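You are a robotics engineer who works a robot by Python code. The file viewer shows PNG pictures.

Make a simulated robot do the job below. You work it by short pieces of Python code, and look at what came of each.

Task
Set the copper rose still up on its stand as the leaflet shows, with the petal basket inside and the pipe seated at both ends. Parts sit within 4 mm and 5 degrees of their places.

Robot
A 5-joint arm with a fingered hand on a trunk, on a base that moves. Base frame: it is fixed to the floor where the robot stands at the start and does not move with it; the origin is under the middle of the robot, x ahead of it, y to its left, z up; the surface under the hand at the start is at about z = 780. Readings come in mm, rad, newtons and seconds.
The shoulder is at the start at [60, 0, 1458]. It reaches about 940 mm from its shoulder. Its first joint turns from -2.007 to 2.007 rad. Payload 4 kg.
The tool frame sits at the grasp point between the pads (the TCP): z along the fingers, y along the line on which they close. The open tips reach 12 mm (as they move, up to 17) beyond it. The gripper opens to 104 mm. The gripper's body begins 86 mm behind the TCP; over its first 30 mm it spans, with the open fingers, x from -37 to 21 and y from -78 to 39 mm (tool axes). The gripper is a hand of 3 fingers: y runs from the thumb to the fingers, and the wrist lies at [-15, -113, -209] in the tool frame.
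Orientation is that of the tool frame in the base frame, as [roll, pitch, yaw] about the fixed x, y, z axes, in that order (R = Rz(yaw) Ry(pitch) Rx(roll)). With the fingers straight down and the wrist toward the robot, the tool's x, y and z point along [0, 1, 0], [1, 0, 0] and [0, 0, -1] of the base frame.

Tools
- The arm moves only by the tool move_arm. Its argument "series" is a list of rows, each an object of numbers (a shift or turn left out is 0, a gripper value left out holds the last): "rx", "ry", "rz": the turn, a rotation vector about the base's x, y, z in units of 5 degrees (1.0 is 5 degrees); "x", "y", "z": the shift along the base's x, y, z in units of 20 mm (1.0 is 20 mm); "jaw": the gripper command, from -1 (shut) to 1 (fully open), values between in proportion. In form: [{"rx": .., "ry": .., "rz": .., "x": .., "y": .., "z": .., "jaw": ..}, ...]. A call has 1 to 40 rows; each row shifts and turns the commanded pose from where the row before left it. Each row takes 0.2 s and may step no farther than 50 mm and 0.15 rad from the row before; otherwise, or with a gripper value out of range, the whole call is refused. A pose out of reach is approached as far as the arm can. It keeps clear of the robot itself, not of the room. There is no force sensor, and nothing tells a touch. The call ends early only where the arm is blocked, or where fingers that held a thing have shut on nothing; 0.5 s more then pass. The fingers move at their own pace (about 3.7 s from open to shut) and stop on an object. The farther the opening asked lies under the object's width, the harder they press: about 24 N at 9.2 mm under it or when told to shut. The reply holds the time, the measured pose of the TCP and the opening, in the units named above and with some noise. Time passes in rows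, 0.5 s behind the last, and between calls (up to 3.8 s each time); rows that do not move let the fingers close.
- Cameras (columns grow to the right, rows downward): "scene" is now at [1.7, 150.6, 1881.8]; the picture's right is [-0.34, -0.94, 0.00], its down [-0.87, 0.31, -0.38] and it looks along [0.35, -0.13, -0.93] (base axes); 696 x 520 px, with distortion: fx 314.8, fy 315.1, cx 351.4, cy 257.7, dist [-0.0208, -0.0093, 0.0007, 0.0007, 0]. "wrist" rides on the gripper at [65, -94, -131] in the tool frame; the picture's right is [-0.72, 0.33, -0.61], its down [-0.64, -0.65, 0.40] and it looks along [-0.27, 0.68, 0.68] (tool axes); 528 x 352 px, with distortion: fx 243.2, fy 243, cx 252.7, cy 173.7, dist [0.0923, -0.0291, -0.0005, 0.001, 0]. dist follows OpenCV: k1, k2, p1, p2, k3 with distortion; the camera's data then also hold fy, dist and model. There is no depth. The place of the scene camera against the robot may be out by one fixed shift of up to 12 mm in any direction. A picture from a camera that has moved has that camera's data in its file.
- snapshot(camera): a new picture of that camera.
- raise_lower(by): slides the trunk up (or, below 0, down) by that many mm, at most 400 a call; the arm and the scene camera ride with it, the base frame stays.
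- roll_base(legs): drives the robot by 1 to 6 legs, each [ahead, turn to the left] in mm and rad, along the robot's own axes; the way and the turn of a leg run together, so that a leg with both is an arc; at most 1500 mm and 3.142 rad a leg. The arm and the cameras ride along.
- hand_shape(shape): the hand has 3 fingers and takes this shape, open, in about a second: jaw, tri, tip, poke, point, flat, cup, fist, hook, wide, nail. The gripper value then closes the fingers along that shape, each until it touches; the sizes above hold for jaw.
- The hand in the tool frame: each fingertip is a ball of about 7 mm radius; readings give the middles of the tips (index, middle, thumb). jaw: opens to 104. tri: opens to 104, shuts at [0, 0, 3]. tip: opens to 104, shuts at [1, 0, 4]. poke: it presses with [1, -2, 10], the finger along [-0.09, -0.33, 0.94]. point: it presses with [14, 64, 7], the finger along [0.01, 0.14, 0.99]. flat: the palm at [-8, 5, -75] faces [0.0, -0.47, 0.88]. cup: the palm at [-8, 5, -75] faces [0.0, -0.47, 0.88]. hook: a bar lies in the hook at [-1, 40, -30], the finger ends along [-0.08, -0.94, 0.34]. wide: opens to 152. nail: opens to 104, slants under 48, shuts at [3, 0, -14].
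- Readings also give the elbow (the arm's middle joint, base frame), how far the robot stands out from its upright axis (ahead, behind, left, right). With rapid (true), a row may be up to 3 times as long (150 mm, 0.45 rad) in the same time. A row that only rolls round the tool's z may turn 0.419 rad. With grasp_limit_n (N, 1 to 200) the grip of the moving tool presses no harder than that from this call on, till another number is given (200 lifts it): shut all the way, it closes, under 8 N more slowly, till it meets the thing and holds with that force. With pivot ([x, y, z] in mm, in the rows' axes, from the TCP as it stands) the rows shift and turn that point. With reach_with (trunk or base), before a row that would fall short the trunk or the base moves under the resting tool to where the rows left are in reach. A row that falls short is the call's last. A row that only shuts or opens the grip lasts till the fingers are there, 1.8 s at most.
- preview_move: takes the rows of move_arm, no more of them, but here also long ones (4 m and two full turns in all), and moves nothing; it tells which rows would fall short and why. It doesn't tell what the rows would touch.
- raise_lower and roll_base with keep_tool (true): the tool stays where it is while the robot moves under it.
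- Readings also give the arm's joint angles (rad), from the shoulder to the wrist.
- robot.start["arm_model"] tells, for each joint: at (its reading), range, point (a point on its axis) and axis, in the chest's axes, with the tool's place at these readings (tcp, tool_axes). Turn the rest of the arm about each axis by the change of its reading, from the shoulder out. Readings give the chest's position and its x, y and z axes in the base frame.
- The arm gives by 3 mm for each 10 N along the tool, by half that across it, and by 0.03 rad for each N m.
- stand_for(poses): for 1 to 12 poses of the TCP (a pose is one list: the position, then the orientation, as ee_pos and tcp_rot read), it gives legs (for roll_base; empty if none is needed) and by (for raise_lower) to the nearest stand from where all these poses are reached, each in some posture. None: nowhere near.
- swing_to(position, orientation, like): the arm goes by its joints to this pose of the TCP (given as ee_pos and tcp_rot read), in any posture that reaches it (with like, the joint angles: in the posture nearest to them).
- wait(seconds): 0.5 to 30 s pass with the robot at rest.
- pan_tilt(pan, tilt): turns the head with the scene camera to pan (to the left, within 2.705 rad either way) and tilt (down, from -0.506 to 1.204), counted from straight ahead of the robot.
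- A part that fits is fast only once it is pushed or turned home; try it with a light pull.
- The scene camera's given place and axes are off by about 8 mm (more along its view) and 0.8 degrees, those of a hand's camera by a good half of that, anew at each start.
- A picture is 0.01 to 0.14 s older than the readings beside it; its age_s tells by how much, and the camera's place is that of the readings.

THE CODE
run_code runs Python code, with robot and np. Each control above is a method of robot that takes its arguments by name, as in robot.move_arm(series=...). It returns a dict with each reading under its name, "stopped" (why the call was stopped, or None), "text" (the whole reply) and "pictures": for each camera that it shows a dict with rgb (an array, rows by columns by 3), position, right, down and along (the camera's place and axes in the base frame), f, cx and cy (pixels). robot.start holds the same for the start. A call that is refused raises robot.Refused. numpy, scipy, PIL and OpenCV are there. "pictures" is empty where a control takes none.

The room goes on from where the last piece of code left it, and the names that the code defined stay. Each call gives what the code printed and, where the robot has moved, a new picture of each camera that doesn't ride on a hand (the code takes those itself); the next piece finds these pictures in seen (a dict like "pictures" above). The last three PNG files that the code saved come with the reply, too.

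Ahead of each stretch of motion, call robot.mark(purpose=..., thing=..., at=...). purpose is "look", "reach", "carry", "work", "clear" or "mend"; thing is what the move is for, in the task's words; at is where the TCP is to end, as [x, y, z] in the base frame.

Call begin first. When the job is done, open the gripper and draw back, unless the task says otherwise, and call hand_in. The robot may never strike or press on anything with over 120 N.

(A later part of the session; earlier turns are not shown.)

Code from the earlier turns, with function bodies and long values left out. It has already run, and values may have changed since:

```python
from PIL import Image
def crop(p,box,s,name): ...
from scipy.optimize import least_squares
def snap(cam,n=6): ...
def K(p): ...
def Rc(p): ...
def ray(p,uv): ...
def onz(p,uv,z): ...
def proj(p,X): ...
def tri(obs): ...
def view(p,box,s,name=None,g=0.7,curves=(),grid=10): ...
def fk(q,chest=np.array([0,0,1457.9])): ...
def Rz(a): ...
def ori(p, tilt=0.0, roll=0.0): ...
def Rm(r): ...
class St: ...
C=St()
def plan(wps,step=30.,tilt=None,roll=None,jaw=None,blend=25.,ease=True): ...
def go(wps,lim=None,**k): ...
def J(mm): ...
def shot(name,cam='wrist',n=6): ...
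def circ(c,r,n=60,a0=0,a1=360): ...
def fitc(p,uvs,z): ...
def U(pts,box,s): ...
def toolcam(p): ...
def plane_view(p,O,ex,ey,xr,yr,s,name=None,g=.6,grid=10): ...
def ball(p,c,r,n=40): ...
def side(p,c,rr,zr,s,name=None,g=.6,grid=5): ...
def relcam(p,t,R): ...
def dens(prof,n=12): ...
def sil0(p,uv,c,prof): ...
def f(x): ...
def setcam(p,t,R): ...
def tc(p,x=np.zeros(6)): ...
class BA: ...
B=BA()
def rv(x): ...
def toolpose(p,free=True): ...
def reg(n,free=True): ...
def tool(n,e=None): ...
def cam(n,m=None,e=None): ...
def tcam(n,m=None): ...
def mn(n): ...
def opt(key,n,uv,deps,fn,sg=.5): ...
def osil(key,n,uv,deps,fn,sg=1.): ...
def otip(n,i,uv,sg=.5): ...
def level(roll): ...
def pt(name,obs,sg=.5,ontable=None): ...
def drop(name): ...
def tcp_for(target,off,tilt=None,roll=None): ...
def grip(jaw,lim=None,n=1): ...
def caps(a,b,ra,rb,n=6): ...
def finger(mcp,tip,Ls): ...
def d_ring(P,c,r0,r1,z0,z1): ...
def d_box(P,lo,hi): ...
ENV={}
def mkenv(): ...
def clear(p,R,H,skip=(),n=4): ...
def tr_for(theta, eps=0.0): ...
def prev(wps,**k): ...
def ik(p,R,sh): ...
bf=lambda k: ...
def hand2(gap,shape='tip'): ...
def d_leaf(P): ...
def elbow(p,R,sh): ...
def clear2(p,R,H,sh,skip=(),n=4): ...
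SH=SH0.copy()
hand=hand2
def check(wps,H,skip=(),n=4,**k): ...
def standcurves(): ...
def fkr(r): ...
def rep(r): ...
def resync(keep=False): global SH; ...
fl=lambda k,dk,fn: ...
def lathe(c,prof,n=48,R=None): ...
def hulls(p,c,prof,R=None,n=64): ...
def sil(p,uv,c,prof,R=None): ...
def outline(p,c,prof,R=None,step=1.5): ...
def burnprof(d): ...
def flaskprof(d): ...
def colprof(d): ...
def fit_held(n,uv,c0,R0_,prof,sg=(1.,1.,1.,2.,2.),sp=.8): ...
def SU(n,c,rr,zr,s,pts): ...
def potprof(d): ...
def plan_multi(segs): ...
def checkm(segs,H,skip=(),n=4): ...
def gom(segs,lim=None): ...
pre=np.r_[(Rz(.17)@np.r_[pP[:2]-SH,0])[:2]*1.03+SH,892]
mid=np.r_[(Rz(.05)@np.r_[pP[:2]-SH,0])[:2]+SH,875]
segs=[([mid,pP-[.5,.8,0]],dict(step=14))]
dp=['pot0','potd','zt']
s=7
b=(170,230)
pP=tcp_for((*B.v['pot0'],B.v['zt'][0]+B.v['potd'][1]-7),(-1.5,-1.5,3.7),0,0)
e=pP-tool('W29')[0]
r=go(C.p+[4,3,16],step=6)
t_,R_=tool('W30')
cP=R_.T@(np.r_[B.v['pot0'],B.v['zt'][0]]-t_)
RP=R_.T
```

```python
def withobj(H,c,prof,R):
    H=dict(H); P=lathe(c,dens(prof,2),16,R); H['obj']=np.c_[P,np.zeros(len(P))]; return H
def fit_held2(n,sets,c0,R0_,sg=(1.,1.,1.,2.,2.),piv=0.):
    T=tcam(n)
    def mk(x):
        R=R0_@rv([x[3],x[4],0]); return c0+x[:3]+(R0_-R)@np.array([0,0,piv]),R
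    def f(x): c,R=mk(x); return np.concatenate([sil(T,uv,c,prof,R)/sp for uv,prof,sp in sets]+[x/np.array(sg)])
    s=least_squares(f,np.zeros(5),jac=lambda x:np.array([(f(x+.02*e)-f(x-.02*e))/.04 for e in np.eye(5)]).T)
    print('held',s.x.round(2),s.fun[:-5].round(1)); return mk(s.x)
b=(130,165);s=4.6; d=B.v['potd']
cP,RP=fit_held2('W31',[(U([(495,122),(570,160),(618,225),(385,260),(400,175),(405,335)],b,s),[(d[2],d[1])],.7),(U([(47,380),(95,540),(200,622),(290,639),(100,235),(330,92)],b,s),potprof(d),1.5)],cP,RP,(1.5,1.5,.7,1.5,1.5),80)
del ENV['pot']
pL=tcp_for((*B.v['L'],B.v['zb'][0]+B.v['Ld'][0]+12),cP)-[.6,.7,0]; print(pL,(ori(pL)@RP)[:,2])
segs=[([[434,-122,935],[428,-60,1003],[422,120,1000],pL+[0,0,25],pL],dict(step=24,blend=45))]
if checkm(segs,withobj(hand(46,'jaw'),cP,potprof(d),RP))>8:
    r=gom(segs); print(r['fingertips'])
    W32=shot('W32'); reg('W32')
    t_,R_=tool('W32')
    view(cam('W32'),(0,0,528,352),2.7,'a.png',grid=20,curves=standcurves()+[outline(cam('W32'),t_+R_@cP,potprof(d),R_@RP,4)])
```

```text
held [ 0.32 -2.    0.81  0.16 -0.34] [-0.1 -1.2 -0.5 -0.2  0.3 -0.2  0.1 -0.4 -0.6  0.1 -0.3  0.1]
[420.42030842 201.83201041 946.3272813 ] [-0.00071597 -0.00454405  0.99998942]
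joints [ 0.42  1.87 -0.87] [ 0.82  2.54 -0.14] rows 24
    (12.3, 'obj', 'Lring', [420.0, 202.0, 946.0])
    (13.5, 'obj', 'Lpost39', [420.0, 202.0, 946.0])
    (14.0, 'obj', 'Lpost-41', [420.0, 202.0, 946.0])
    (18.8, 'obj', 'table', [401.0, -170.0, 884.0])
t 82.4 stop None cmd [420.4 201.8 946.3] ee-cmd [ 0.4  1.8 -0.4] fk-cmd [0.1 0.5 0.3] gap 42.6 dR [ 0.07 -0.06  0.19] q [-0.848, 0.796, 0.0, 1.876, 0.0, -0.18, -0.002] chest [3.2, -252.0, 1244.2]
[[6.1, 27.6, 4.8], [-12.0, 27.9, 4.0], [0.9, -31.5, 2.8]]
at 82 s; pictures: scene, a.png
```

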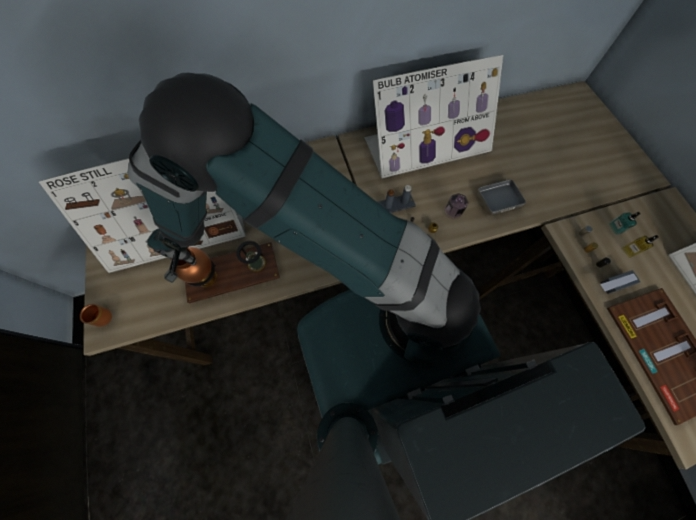

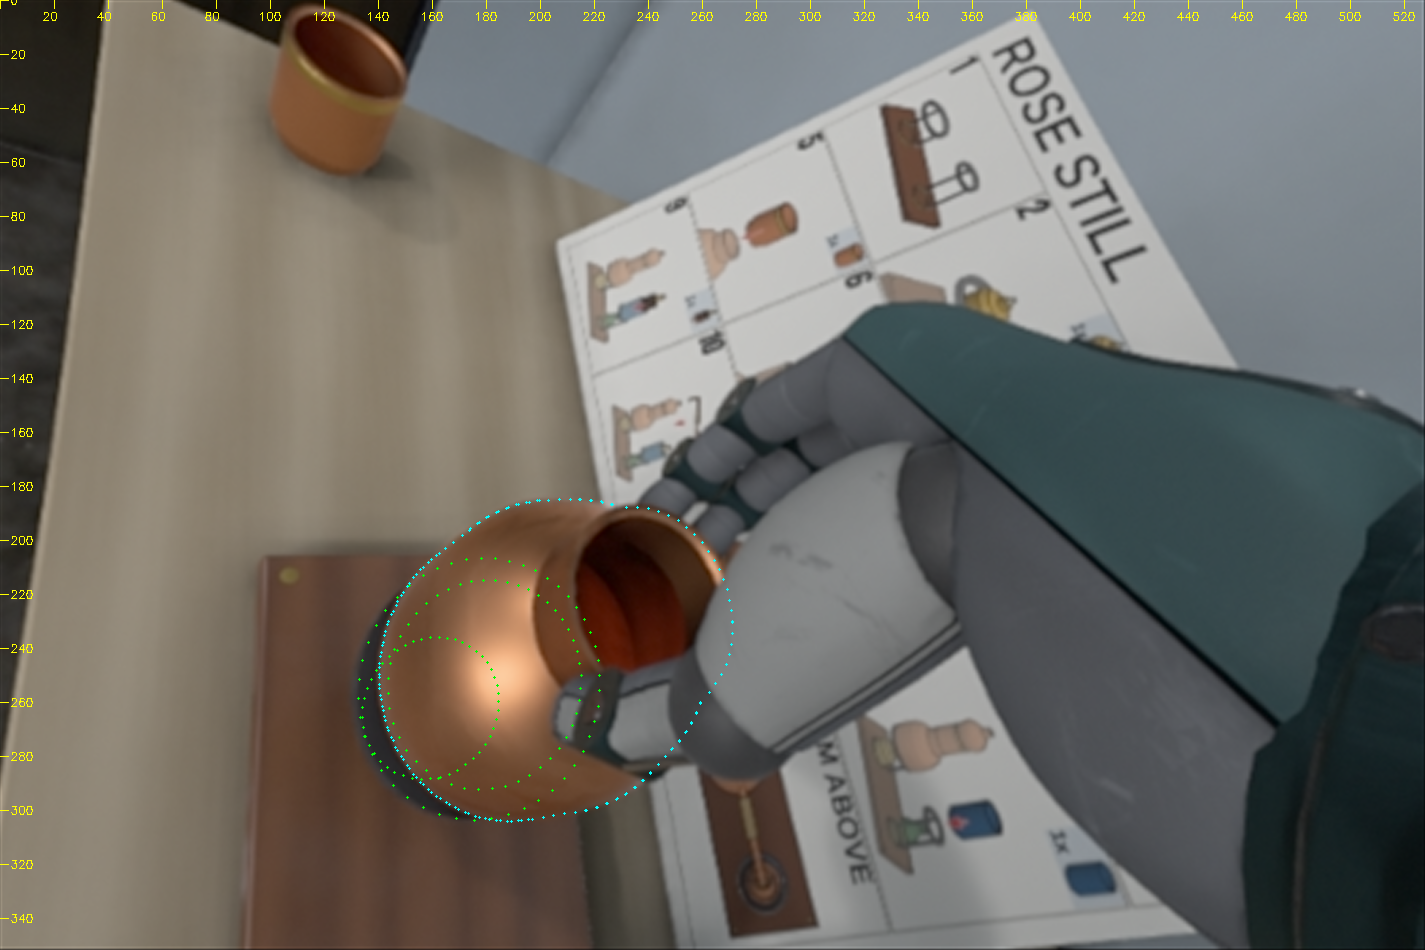

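```python
pt('sB',dict(W32=(107,213.2)),sg=.4); pt('leafbl',dict(W32=(205.8,89.3)),sg=.6)
osil('Lo','W32',np.array([(132.3,260),(138.5,284),(152,297),(137,236)]),*fl('L','Ld',lambda d:[(d[1],d[0]-5),(d[1],d[0])]),1.)
B.solve(2); t_,R_=tool('W32'); e=np.r_[B.v['L'],0]-(t_+R_@cP); print(e,B.v['W32'].round(2))
def dz(): return fkr(C.last)[0][2]-C.p[2]
r=go(C.p+[e[0],e[1],-16],step=6)
for i in range(3):
    if dz()>1.0: break
    r=go(C.p+[0,0,-2.5],step=4)
W33=shot('W33'); reg('W33',False); t_,R_=tool('W33'); print('pot base',t_+R_@cP,'ring top',B.v['zb']+B.v['Ld'][0])
view(cam('W33'),(110,150,310,330),7,'a.png',curves=standcurves()+[outline(cam('W33'),t_+R_@cP,potprof(d),R_@RP,4)])
view(W32,(90,0,165,75),12,'b.png')
```

```text
[  -0.07585161    0.08445006 -860.2134228 ] [ 0.04 -0.18 -0.06 -0.01 -0.04 -0.06]
t 83.6 stop None cmd [420.3 201.9 930.3] ee-cmd [ 2.4  1.1 -1.9] fk-cmd [ 0.5  0.8 -1.2] gap 42.6 dR [ 0.07 -0.06  0.18] q [-0.848, 0.84, 0.0, 1.859, 0.0, -0.204, -0.002] chest [3.4, -251.8, 1244.2]
t 84.0 stop None cmd [420.3 201.9 927.8] ee-cmd [ 1.2  0.5 -2.1] fk-cmd [-0.1  0.1 -0.5] gap 42.6 dR [ 0.07 -0.06  0.18] q [-0.848, 0.843, 0.0, 1.861, 0.0, -0.209, -0.002] chest [3.4, -251.8, 1244.2]
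t 84.5 stop None cmd [420.3 201.9 925.3] ee-cmd [ 1.7  0.8 -0.1] fk-cmd [0.9 1.5 2.5] gap 43.0 dR [ 0.09 -0.22  0.18] q [-0.848, 0.846, 0.0, 1.855, 0.0, -0.209, -0.002] chest [2.9, -252.2, 1244.3]
pot base [422.60821023 201.56063979 840.62358474] ring top [849.41640085]
at 85 s; pictures: scene, a.png, b.png
```

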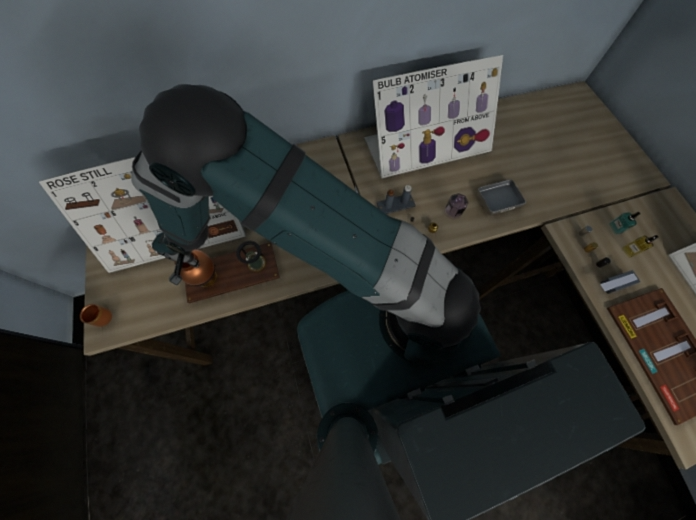

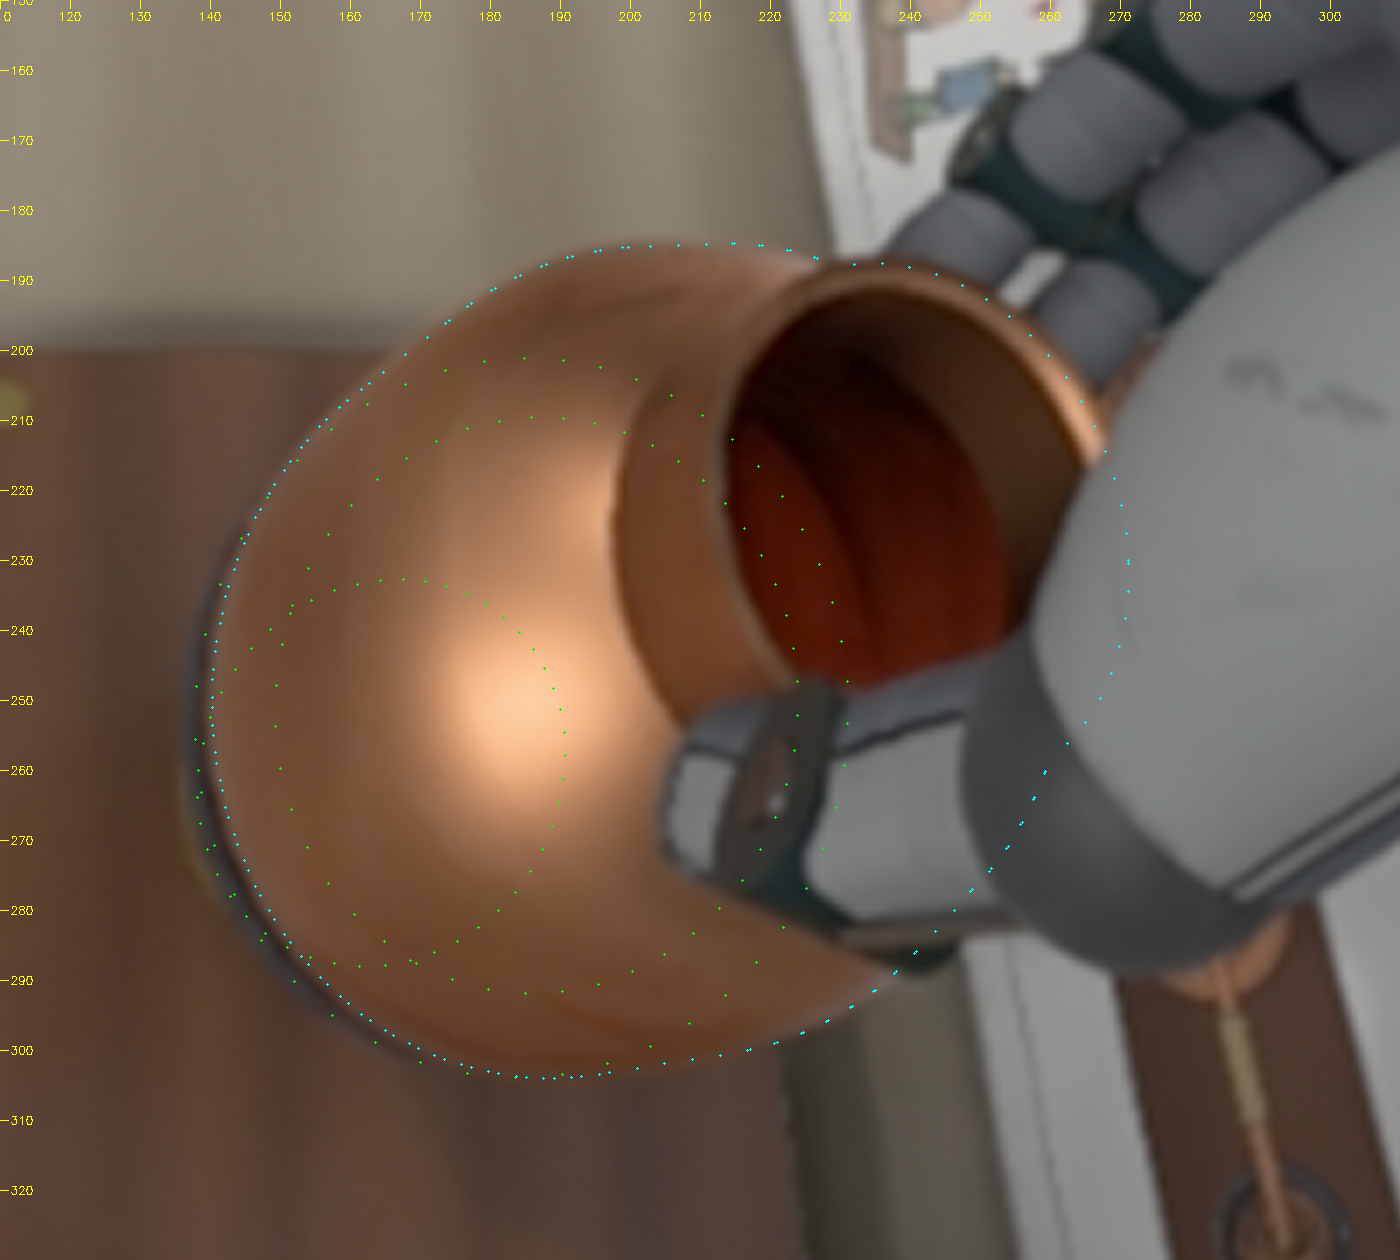

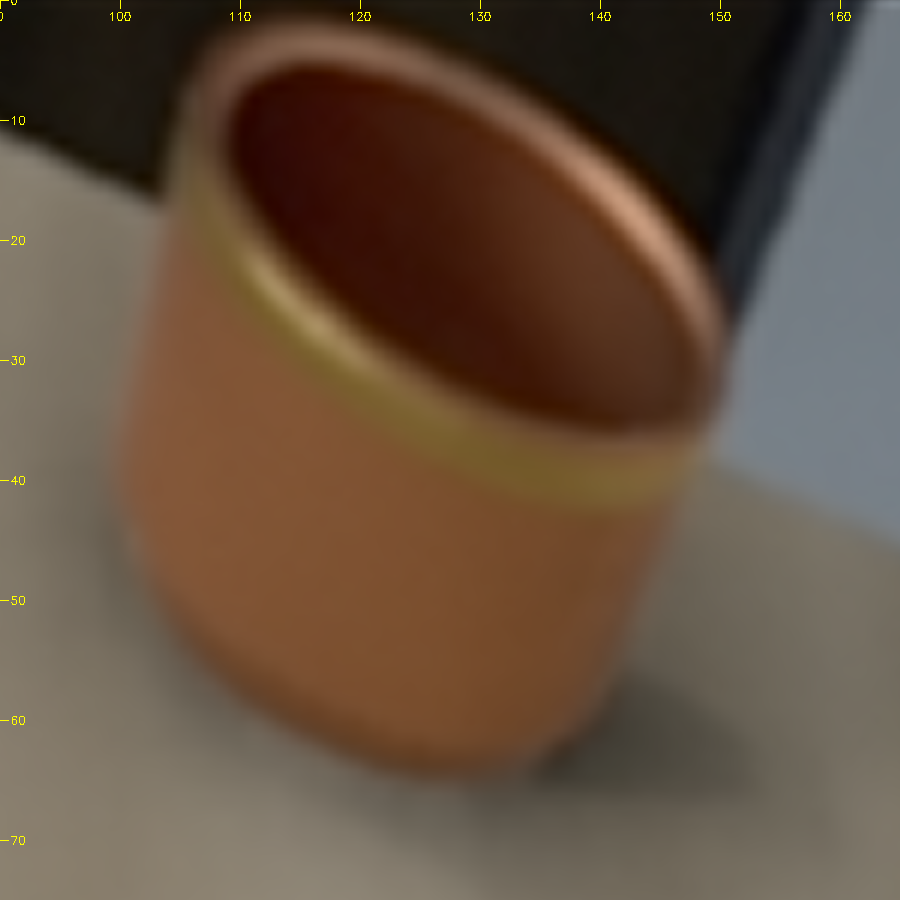

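```python
b=(90,0);s=12
B.var('colin',[23.],2)
osil('col','W32',U([(300,18),(470,65),(620,165),(728,325),(680,510),(630,640),(450,783),(290,735),(150,580),(113,460),(155,240),(195,80)],b,s),['col0','cold','zt'],bf(colprof),.8)
osil('coli','W32',U([(320,60),(500,120),(640,245),(695,370),(620,432),(420,380),(270,250),(228,140)],b,s),['col0','cold','colin','zt'],lambda c,d,i,z:((*c,z[0]),[(i[0],d[1])]),.8)
B.solve(3); B.show(['col0','cold','colin','L'],bad=3)
B.var('pot1',[*B.v['L'],841.2])
ENV['pot']=lambda P:np.minimum.reduce([d_ring(P,B.v['L'],0,r_,841,841.2+z_) for r_,z_ in dens(potprof(B.v['potd'])[3:],4)])
robot.mark(purpose='clear',thing='pot',at=[415,205,965])
r=grip(J(74))
W34=shot('W34'); reg('W34')
r=go(C.p+[0,0,36],step=14)
W35=shot('W35'); reg('W35')
def potc(n,box,s): return view(cam(n),box,s,None,curves=standcurves()+[outline(cam(n),B.v['pot1'],potprof(B.v['potd']),None,4),lathe(B.v['pot1'],[(B.v['potd'][2],B.v['potd'][1])])])
Image.fromarray(potc('W35',(90,170,290,335),7)).save('a.png')
t,ro=tr_for(55)
pC=tcp_for((*B.v['col0'],780.6+36),(-1,-2,3.7),t,ro); RC=ori(pC,t,ro); zc=RC[:,2]*[1,1,0]; zc/=np.linalg.norm(zc)
segs=[([[365,300,965],pC-zc*60+[0,0,25]],dict(tilt=t,roll=ro,step=28,blend=70))]
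m=checkm(segs+[([pC],{})],hand(74,'jaw'),n=6)
robot.mark(purpose='reach',thing='column',at=[float(v) for v in pC])
if m>6:
    r=gom(segs)
    W36=shot('W36'); reg('W36')
    view(cam('W36'),(130,150,330,330),7,'b.png',curves=[outline(cam('W36'),(*B.v['col0'],B.v['zt'][0]),colprof(B.v['cold']),None,3)])
```

```text
col0 [393.8  504.91] +- [0.7 1.3]
cold [26.16 57.3  22.19  9.99] +- [0.3 0.7 0.4 2.4]
colin [23.08] +- [0.4]
L [420.71 200.45] +- [0.4 0.3]
t 85.6 stop None cmd [420.3 201.9 925.3] ee-cmd [ 1.5  0.8 -1.9] fk-cmd [ 0.3  0.8 -0.8] gap 77.4 dR [ 0.09 -0.22  0.18] q [-0.848, 0.852, 0.0, 1.855, 0.0, -0.213, -0.002] chest [3.1, -252.0, 1244.2]
[[6.1, 44.2, 3.8], [-11.5, 44.1, 3.5], [0.1, -46.5, 3.1]]
t 86.8 stop None cmd [420.3 201.9 961.3] ee-cmd [ 2.4  1.4 -2. ] fk-cmd [ 0.4  0.8 -0. ] gap 77.3 dR [ 0.09 -0.22  0.18] q [-0.848, 0.761, 0.0, 1.885, 0.0, -0.155, -0.002] chest [3.1, -252.0, 1244.2]
joints [ 0.76  0.48 -0.47] [ 1.76  1.88 -0.15] rows 18
    (7.7, 'thumb', 'col', [390.0, 505.0, 818.0])
    (12.4, 'middle', 'col', [386.0, 503.0, 820.0])
    (12.5, 'index', 'col', [390.0, 505.0, 818.0])
    (17.4, 'thenar', 'col', [390.0, 505.0, 818.0])
    (23.7, 'index', 'table', [390.0, 505.0, 818.0])
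    (24.9, 'thumb', 'pot', [409.0, 222.0, 962.0])
t 90.4 stop None cmd [335.7 478.9 842.9] ee-cmd [ 2.1  0.1 -2.6] fk-cmd [ 0.5 -0.5 -1.4] gap 77.3 dR [-0.04  0.04 -0.1 ] q [-1.218, 1.48, 0.0, 1.028, 0.0, -0.461, -1.171] chest [3.1, -252.0, 1244.2]
at 90 s; pictures: scene, a.png, b.png
```

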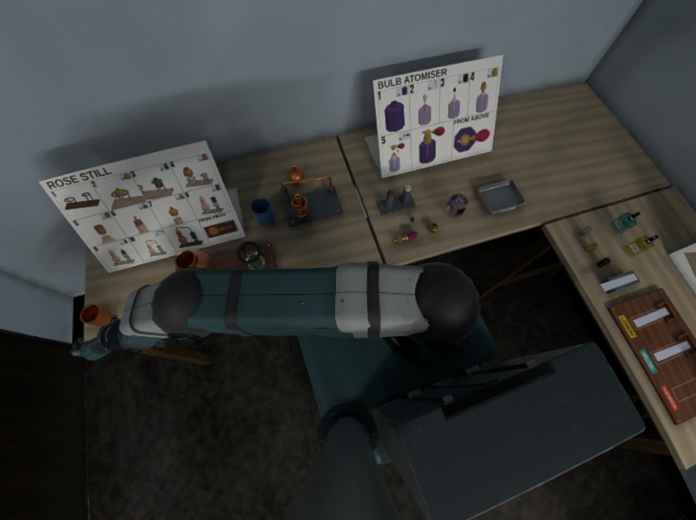

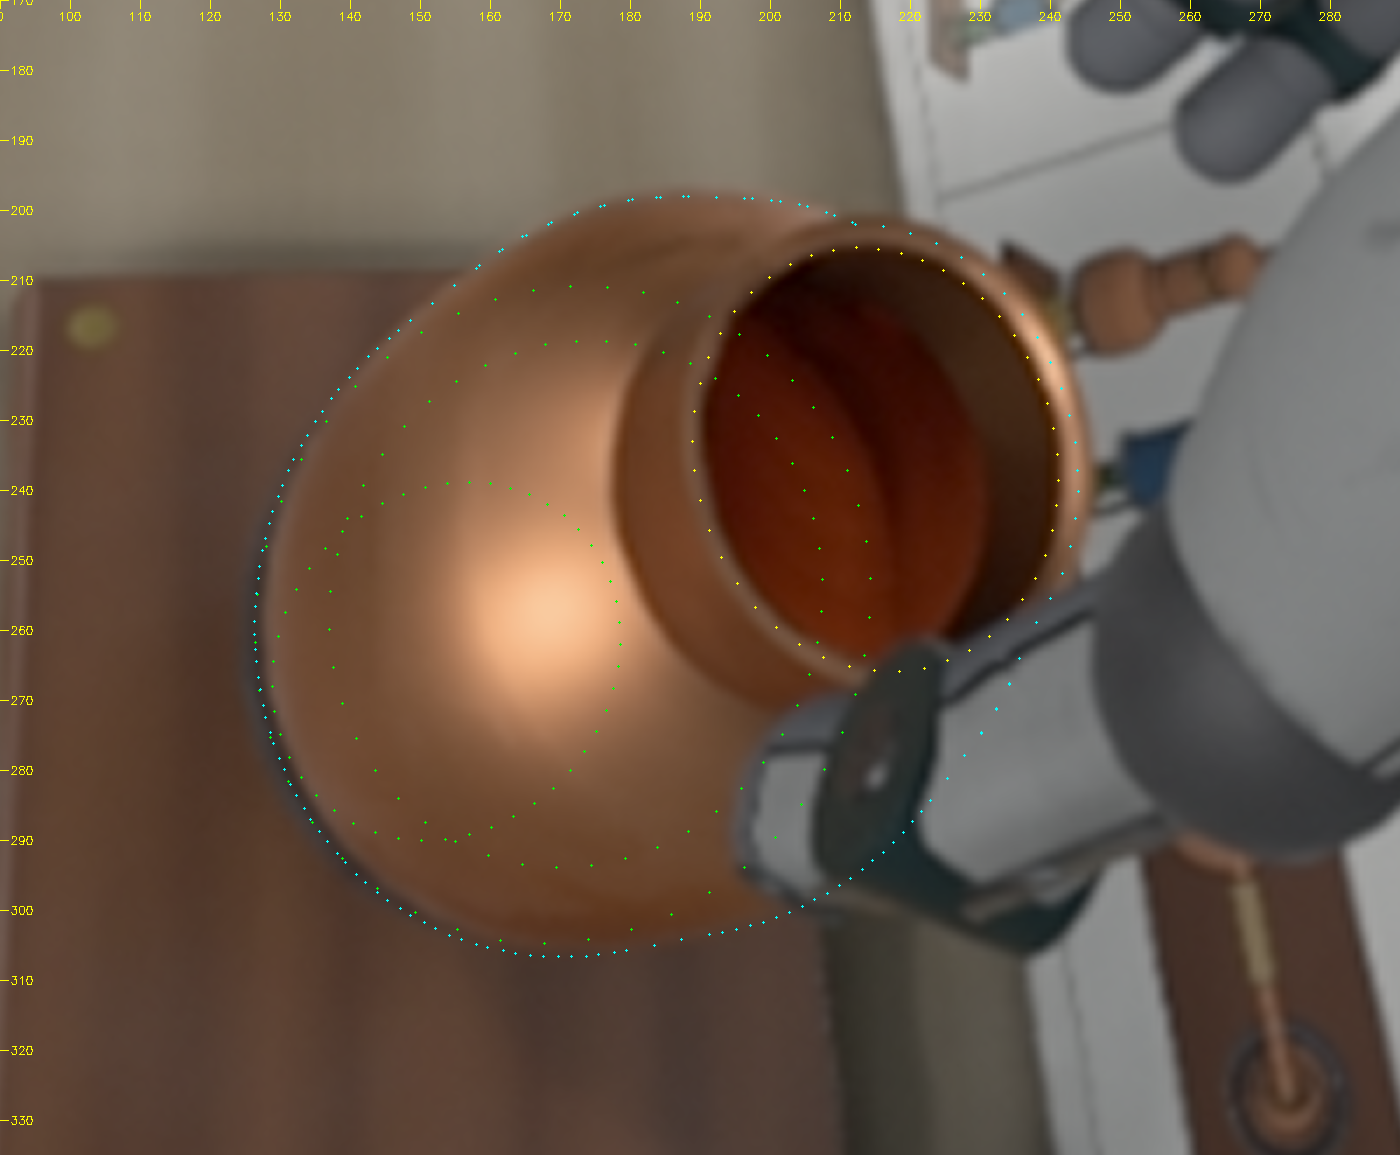

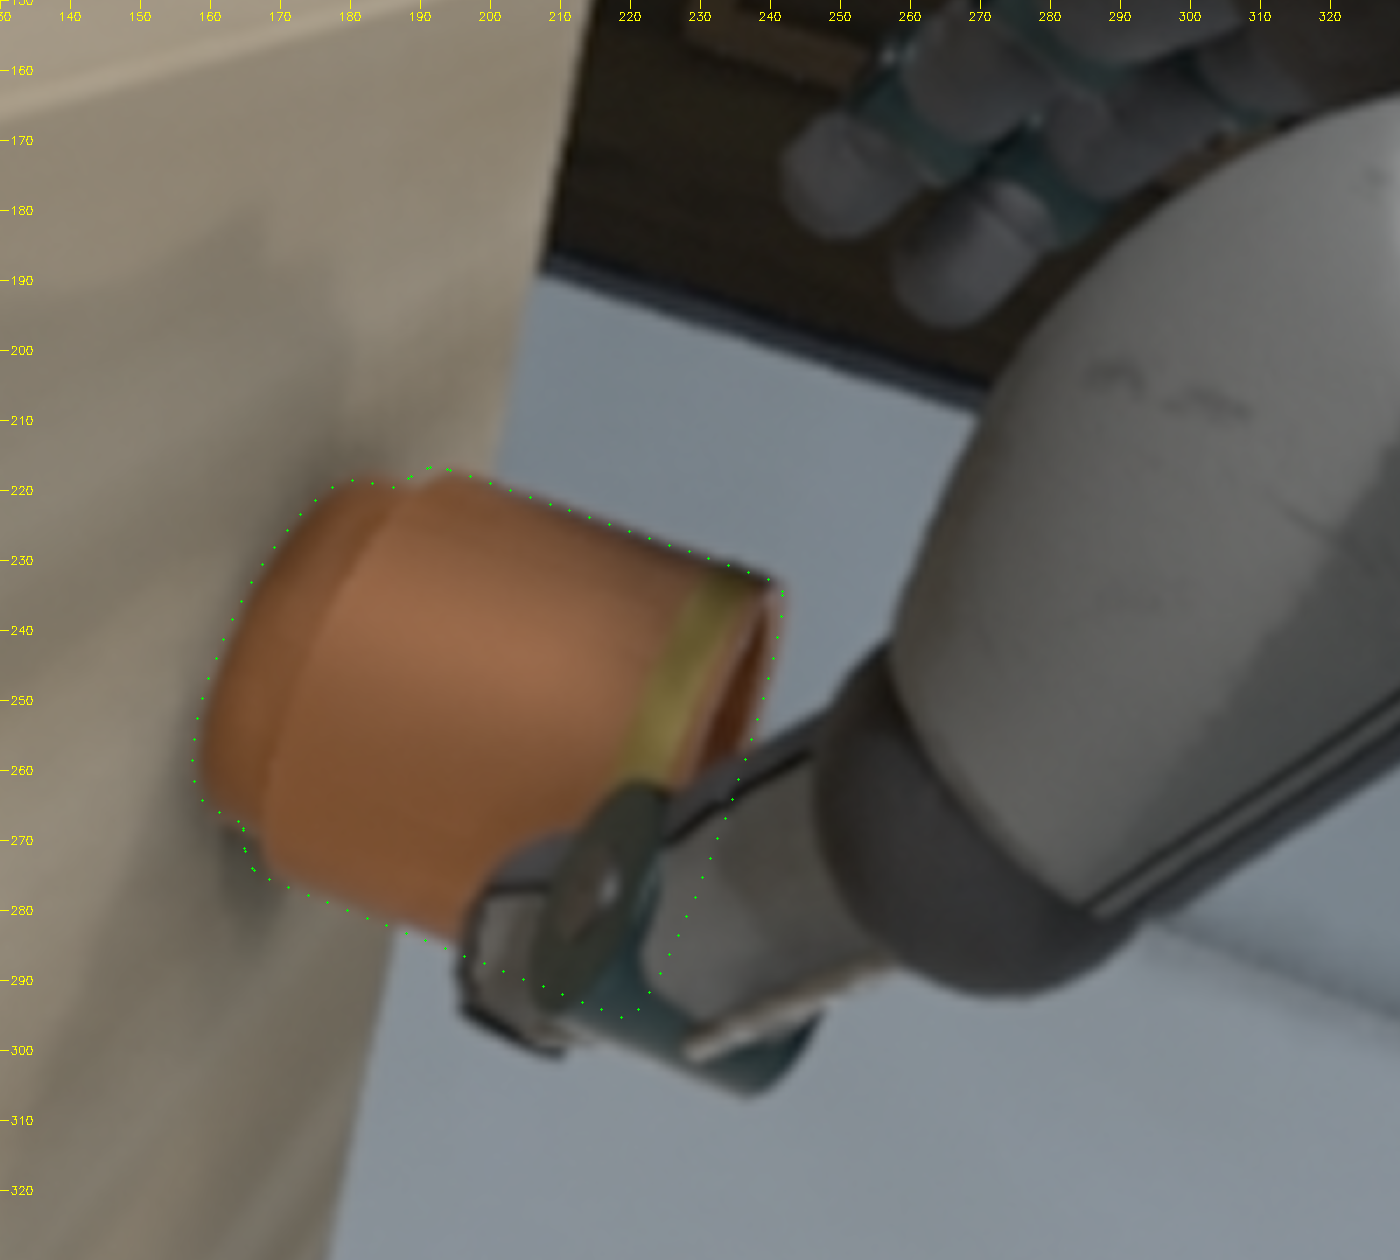

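```python
B.var('pot1',[*B.v['L'],841.2,0,0],[3,3,1.5,1,1])
def pose5(x): return x[:3],rv([x[3],x[4],0])
def o5(fn): return lambda x,d:(x[:3],fn(d),rv([x[3],x[4],0]))
b=(90,170);s=7
osil('pi1','W35',U([(865,245),(975,290),(1040,375),(1064,470),(1040,580),(702,440),(735,315),(720,540),(770,620),(835,665)],b,s),['pot1','potd'],o5(lambda d:[(d[2],d[1])]),.7)
osil('po1','W35',U([(690,188),(540,228),(400,330),(305,460),(266,630),(310,800),(420,912),(570,952),(750,925)],b,s),['pot1','potd'],o5(potprof),2)
pt('sB',dict(W35=U((92,327),b,s)),sg=.4)
osil('Lo','W35',U([(241,630),(262,760),(330,860),(258,530)],b,s),*fl('L','Ld',lambda d:[(d[1],d[0]-5),(d[1],d[0])]),1.)
otip('W36',0,U((838,183),(130,150),7)); otip('W36',1,U((950,271),(130,150),7))
def colprof(d): return [(d[2]-1.5,0),(d[2],1.5),(d[2],d[3]),(d[0],d[3]),(d[0],d[1])]
osil('col','W36',U([(450,468),(600,517),(770,572),(788,600),(770,700),(360,476),(400,485),(290,530),(225,650),(197,760),(215,805),(250,828),(275,872),(350,905),(440,938)],(130,150),7),['col0','cold','zt'],bf(colprof),.7)
osil('colb','W36',U([(395,510),(325,610),(280,720),(264,830)],(130,150),7),['col0','cold','zt'],bf(lambda d:[(d[0],d[3]),(d[0],d[1])]),.7)
B.solve(3); B.show(['mw','col0','cold','pot1','L','W36'],bad=3)
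pC=tcp_for((*B.v['col0'],780.6+36),(-1,-2,3.7))-[.7,0,-1]
if checkm([([pC],{})],hand(76,'jaw'))>4:
    r=go([pC-zc*25+[0,0,6],pC],step=15)
    W37=shot('W37'); reg('W37')
    r=grip(-1,12)
    robot.mark(purpose='carry',thing='column',at=[417,201,956])
    r=go(C.p+[-2,-5,22],step=9); print(r['fingertips'])
    W38=shot('W38'); reg('W38')
    t_,R_=tool('W37'); cC=R_.T@(np.r_[B.v['col0'],B.v['zt'][0]]-t_); RCo=R_.T
    Image.fromarray(np.hstack([view(tcam(n),(170,165,285,275),6,None,curves=[outline(tcam(n),cC,colprof(B.v['cold']),RCo,3)]) for n in('W37','W38')])).save('a.png')
```

```text
mw [-2.62  0.48 -3.29 -0.14  0.    0.73] +- [0.3 0.3 0.3 0.1 0.1 0.1]
col0 [393.63 505.25] +- [0.6 0.9]
cold [26.15 57.73 22.12 11.71] +- [0.2 0.5 0.3 0.5]
pot1 [421.38 200.42 841.53   0.37  -0.11] +- [1.2 0.9 1.  0.6 0.6]
L [420.65 200.59] +- [0.3 0.3]
W36 [ 0.17 -0.19 -0.18 -0.01  0.01 -0.01] +- [0.4 0.4 0.4 0.1 0.1 0.1]
joints [ 1.49  0.49 -0.45] [ 1.76  1.   -0.2 ] rows 3
    (8.2, 'thumb', 'col', [389.0, 505.0, 819.0])
    (13.6, 'middle', 'col', [385.0, 504.0, 821.0])
    (13.8, 'index', 'col', [389.0, 505.0, 819.0])
    (17.9, 'thenar', 'col', [389.0, 505.0, 819.0])
t 92.1 stop None cmd [388.8 505.5 818.9] ee-cmd [ 1.3  0.5 -2. ] fk-cmd [-0.1  0.3 -0.8] gap 77.3 dR [ 0.14 -0.25  0.01] q [-1.168, 1.763, 0.0, 0.483, 0.0, -0.201, -1.175] chest [3.0, -252.0, 1244.2]
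t 93.8 stop None cmd [388.8 505.5 818.9] ee-cmd [ 1.3  0.6 -2. ] fk-cmd [-0.   0.1 -1.3] gap 46.7 dR [ 0.23 -0.21  0.04] q [-1.168, 1.763, 0.0, 0.485, 0.0, -0.204, -1.175] chest [3.1, -251.9, 1244.2]
[[6.1, 28.8, 4.3], [-11.1, 29.7, 4.1], [0.6, -32.1, 2.6]]
t 95.1 stop None cmd [386.8 500.5 840.9] ee-cmd [ 1.4  0.  -1.6] fk-cmd [ 0.  -0.  -0.9] gap 46.1 dR [ 0.23 -0.21  0.04] q [-1.168, 1.625, 0.0, 0.703, 0.0, -0.284, -1.175] chest [3.2, -251.9, 1244.2]
[[6.1, 28.8, 4.3], [-11.1, 29.7, 4.1], [-0.7, -32.7, 3.0]]
at 95 s; pictures: scene, a.png
```

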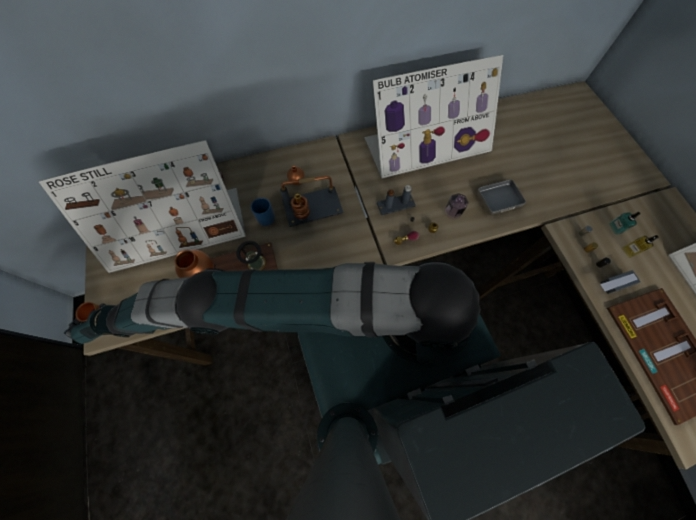

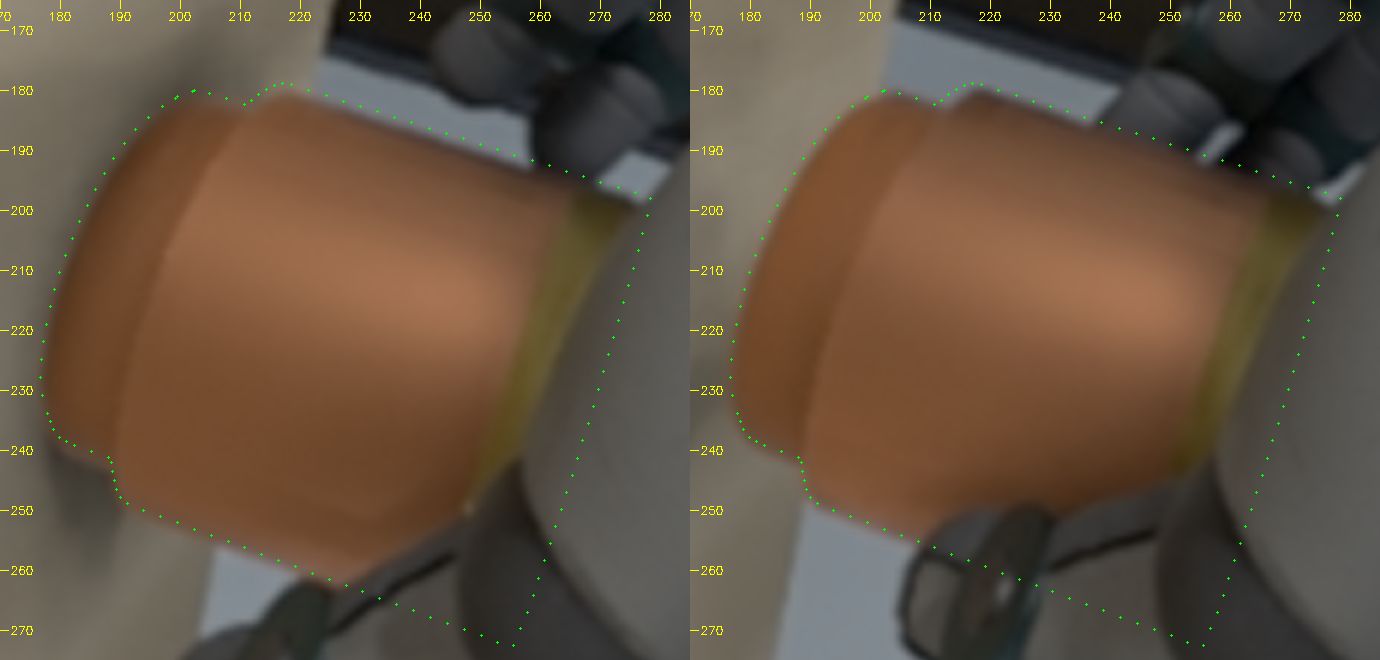

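```python
osil('col','W37',U([(290,94),(420,130),(540,172),(620,198),(200,97),(235,108),(140,140),(75,260),(46,380),(60,442),(100,466),(122,502),(220,537),(310,572)],(170,165),6),['col0','cold','zt'],bf(colprof),.7)
B.solve(2); B.show(['col0','cold'],bad=3)
t_,R_=tool('W37'); cC=R_.T@(np.r_[B.v['col0'],B.v['zt'][0]]-t_); RCo=R_.T
cC,RCo=fit_held2('W38',[(U([(290,90),(420,128),(540,170),(620,197),(200,96),(235,107),(140,138),(72,260),(42,380),(58,440),(100,463),(122,501),(200,535)],(170,165),6),colprof(B.v['cold']),.7)],cC,RCo,(.7,1,.7,1,1),36)
del ENV['col']
pc,Rp=pose5(B.v['pot1']); mouth=pc+Rp[:,2]*B.v['potd'][1]
pL=tcp_for(mouth+[0,0,9],cC)-[.7,.6,-.8]; print(mouth,pL,(ori(pL,C.tilt,C.roll)@RCo)[:,2])
segs=[([[385,400,975],pL+[-5,25,22],pL],dict(step=24,blend=60))]
if checkm(segs,withobj(hand(48,'jaw'),cC,colprof(B.v['cold']),RCo))>6:
    r=gom(segs); print(r['fingertips'])
    W39=shot('W39'); reg('W39')
    t_,R_=tool('W39'); print(t_+R_@cC)
    view(cam('W39'),(40,120,280,290),6,'a.png',curves=standcurves()+[outline(cam('W39'),t_+R_@cC,colprof(B.v['cold']),R_@RCo,4),outline(cam('W39'),pc,potprof(B.v['potd']),Rp,4),circ(mouth,B.v['potd'][2])])
    side(cam('W39'),B.v['L'],55,(820,980),7,'b.png')
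```

```text
col0 [394.19 505.82] +- [0.5 0.8]
cold [26.06 57.66 22.29 11.38] +- [0.2 0.4 0.2 0.4]
held [ 0.13 -0.14 -0.15 -0.2   0.14] [ 0.3  1.   0.1 -0.3  0.1 -0.2 -0.3 -0.3  0.6  0.   0.5 -0.  -0. ]
[421.25396102 199.90494867 928.84868676] [416.59171123 200.46187213 975.28205749] [0.00409172 0.00384197 0.99998425]
joints [ 0.78  0.74 -0.91] [ 1.6   2.14 -0.29] rows 20
    (10.1, 'obj', 'pot', [417.0, 200.0, 975.0])
    (27.2, 'obj', 'table', [387.0, 498.0, 844.0])
    (33.0, 'index', 'pot', [417.0, 200.0, 975.0])
    (37.8, 'thumb', 'pot', [417.0, 200.0, 975.0])
t 99.6 stop None cmd [416.6 200.5 975.3] ee-cmd [ 1.8  2.3 -1.3] fk-cmd [0.2 1.1 0.1] gap 45.3 dR [ 0.11 -0.27  0.17] q [-0.925, 0.82, 0.0, 2.136, 0.0, -0.915, -1.175] chest [3.3, -251.9, 1244.2]
[[5.7, 28.4, 4.4], [-12.0, 29.5, 3.8], [-1.0, -33.3, 3.0]]
[422.73353473 200.51867647 937.3197773 ]
at 100 s; pictures: scene, a.png, b.png
```

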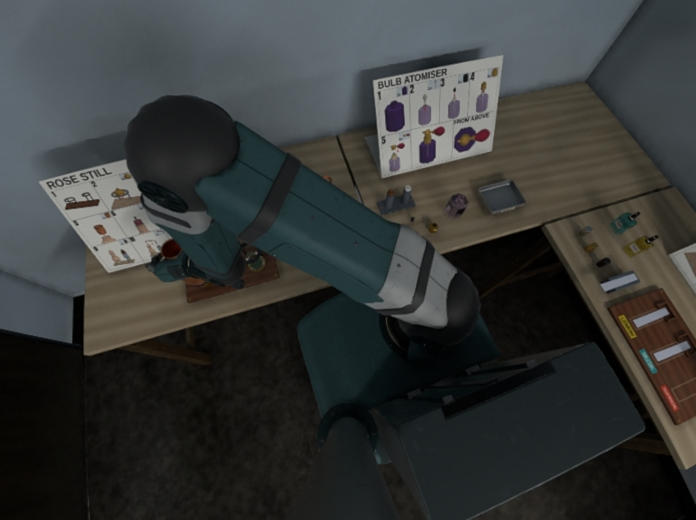

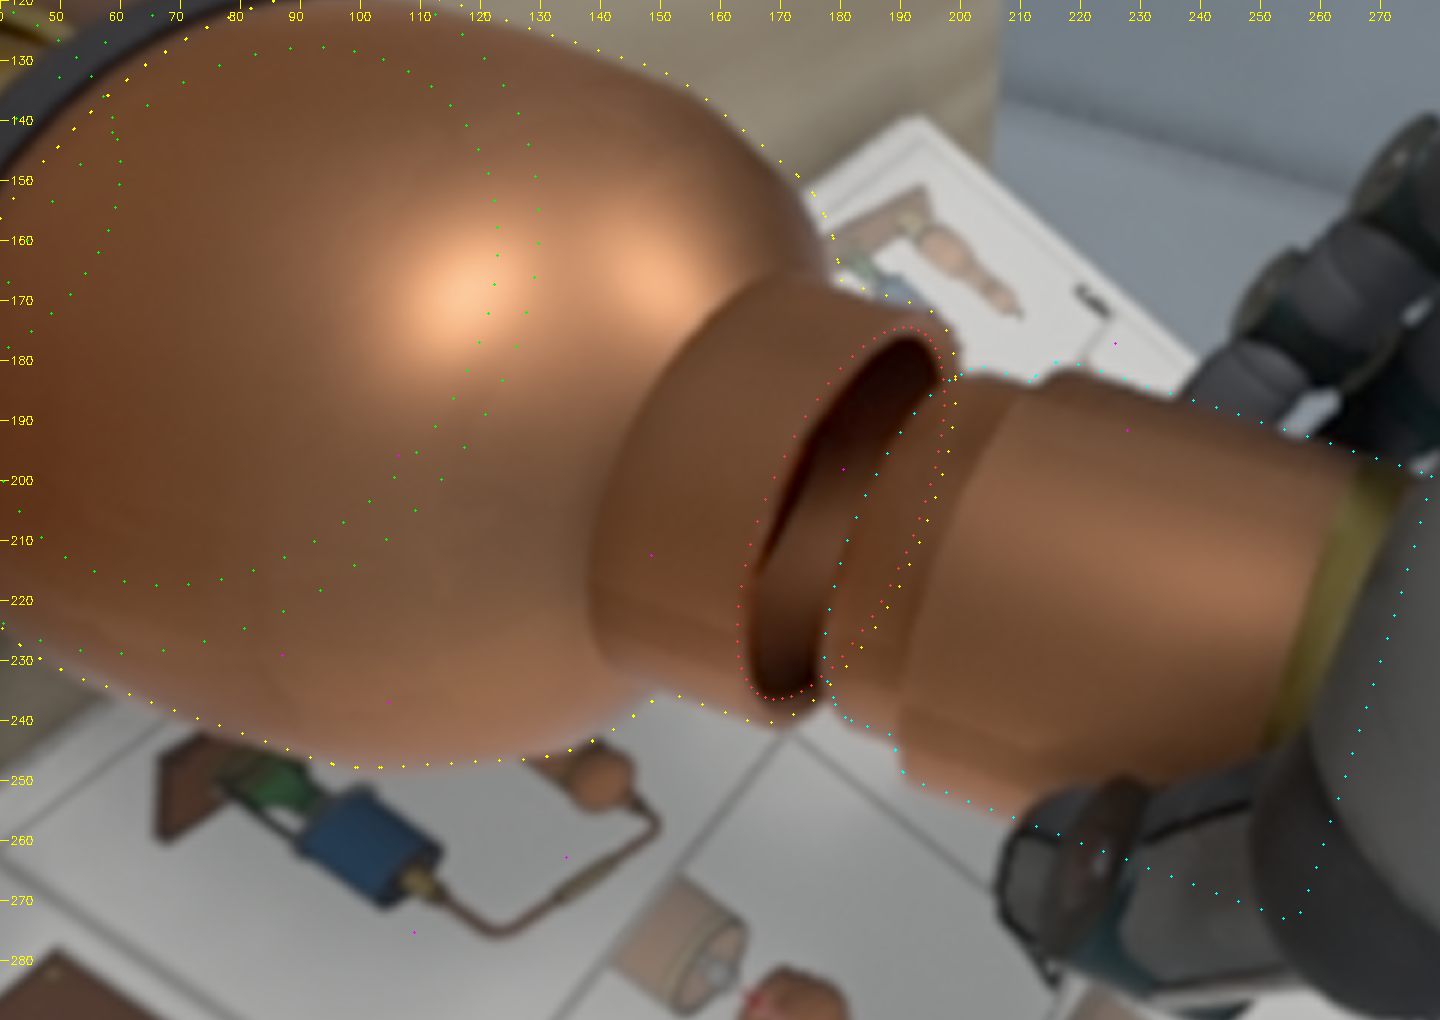

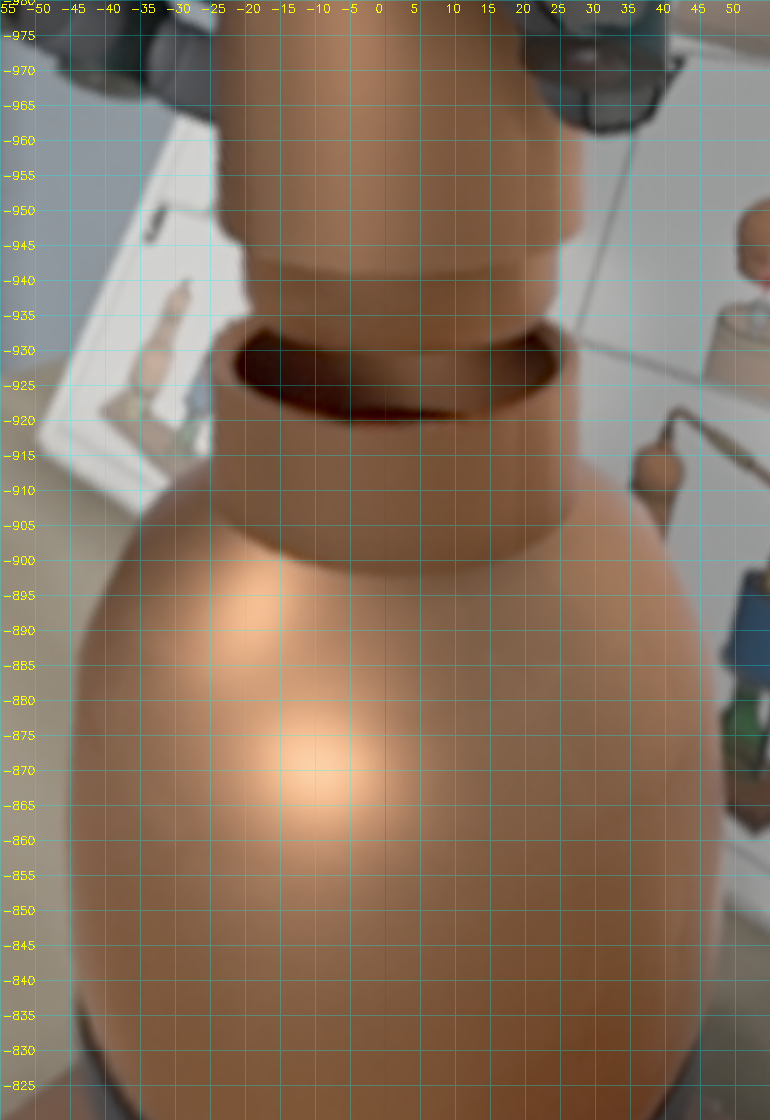

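```python
b=(40,120);s=6
osil('pi1','W39',U([(910,335),(940,372),(865,360),(810,430),(770,530),(747,630),(757,685),(780,700),(808,685)],b,s),['pot1','potd'],o5(lambda d:[(d[2],d[1])]),.7)
osil('pn1','W39',U([(850,293),(920,313),(955,345),(680,697),(760,727),(800,725)],b,s),['pot1','potd'],o5(lambda d:[(d[0],d[3]),(d[0],d[1])]),.7)
osil('po1','W39',U([(480,13),(600,52),(700,105),(790,190),(560,752),(400,768),(250,740),(100,688)],b,s),['pot1','potd'],o5(potprof),2)
pt('leafbl',dict(W39=U((918,112),b,s)),sg=.6)
B.solve(2); B.show(['pot1','potd','W39'],bad=3)
cC,RCo=fit_held2('W39',[(U([(1070,367),(1170,396),(1280,429),(1400,466),(985,374),(1025,384),(920,420),(860,520),(826,650),(840,720),(880,740),(902,780),(980,811)],b,s),colprof(B.v['cold']),.7)],cC,RCo,(.4,.8,.4,.7,.7),36)
pc,Rp=pose5(B.v['pot1']); mouth=pc+Rp[:,2]*B.v['potd'][1]; t_,R_=tool('W39'); e=mouth-(t_+R_@cC); print(mouth,e)
r=go([C.p+[e[0],e[1],-4],C.p+[e[0],e[1],e[2]-5]],step=5,blend=2)
if dz()<1.5:
    r=go(C.p+[0,0,-8.5],step=4)
W40=shot('W40'); reg('W40',False); t_,R_=tool('W40'); print(t_+R_@cC-mouth)
side(cam('W40'),B.v['L'],55,(880,980),10,'b.png')
```

```text
pot1 [421.13 199.79 841.32  -0.05   0.08] +- [0.8 0.7 0.8 0.4 0.4]
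potd [26.18 88.18 23.25 71.94 45.25 16.94 45.8 ] +- [0.2 0.9 0.1 1.1 0.4 2.3 2.4]
W39 [-0.49 -0.05 -0.25 -0.    0.   -0.02] +- [0.4 0.4 0.4 0.1 0.1 0.1]
held [-0.4  -0.36 -0.09 -0.37 -0.37] [-0.1  0.3  0.5  0.4 -0.4  0.2 -1.3 -0.4 -0.   0.1  0.4  0.6 -0. ]
[421.25855555 199.87728449 929.49454117] [-1.3789185   0.00943526 -7.95868626]
t 100.7 stop None cmd [415.2 200.5 962.3] ee-cmd [ 1.5  0.3 -1.4] fk-cmd [-0.2  0.8 -0.9] gap 45.4 dR [ 0.11 -0.27  0.06] q [-0.927, 0.859, 0.0, 2.122, 0.0, -0.937, -1.173] chest [3.2, -251.9, 1244.2]
t 101.6 stop None cmd [415.2 200.5 953.8] ee-cmd [1.8 0.2 2.5] fk-cmd [-0.1  1.1  1.6] gap 45.4 dR [ 0.21 -0.25  0.03] q [-0.927, 0.88, 0.0, 2.112, 0.0, -0.951, -1.173] chest [2.9, -252.2, 1244.3]
[  1.17711042   0.2512054  -10.7202466 ]
at 102 s; pictures: scene, b.png
```

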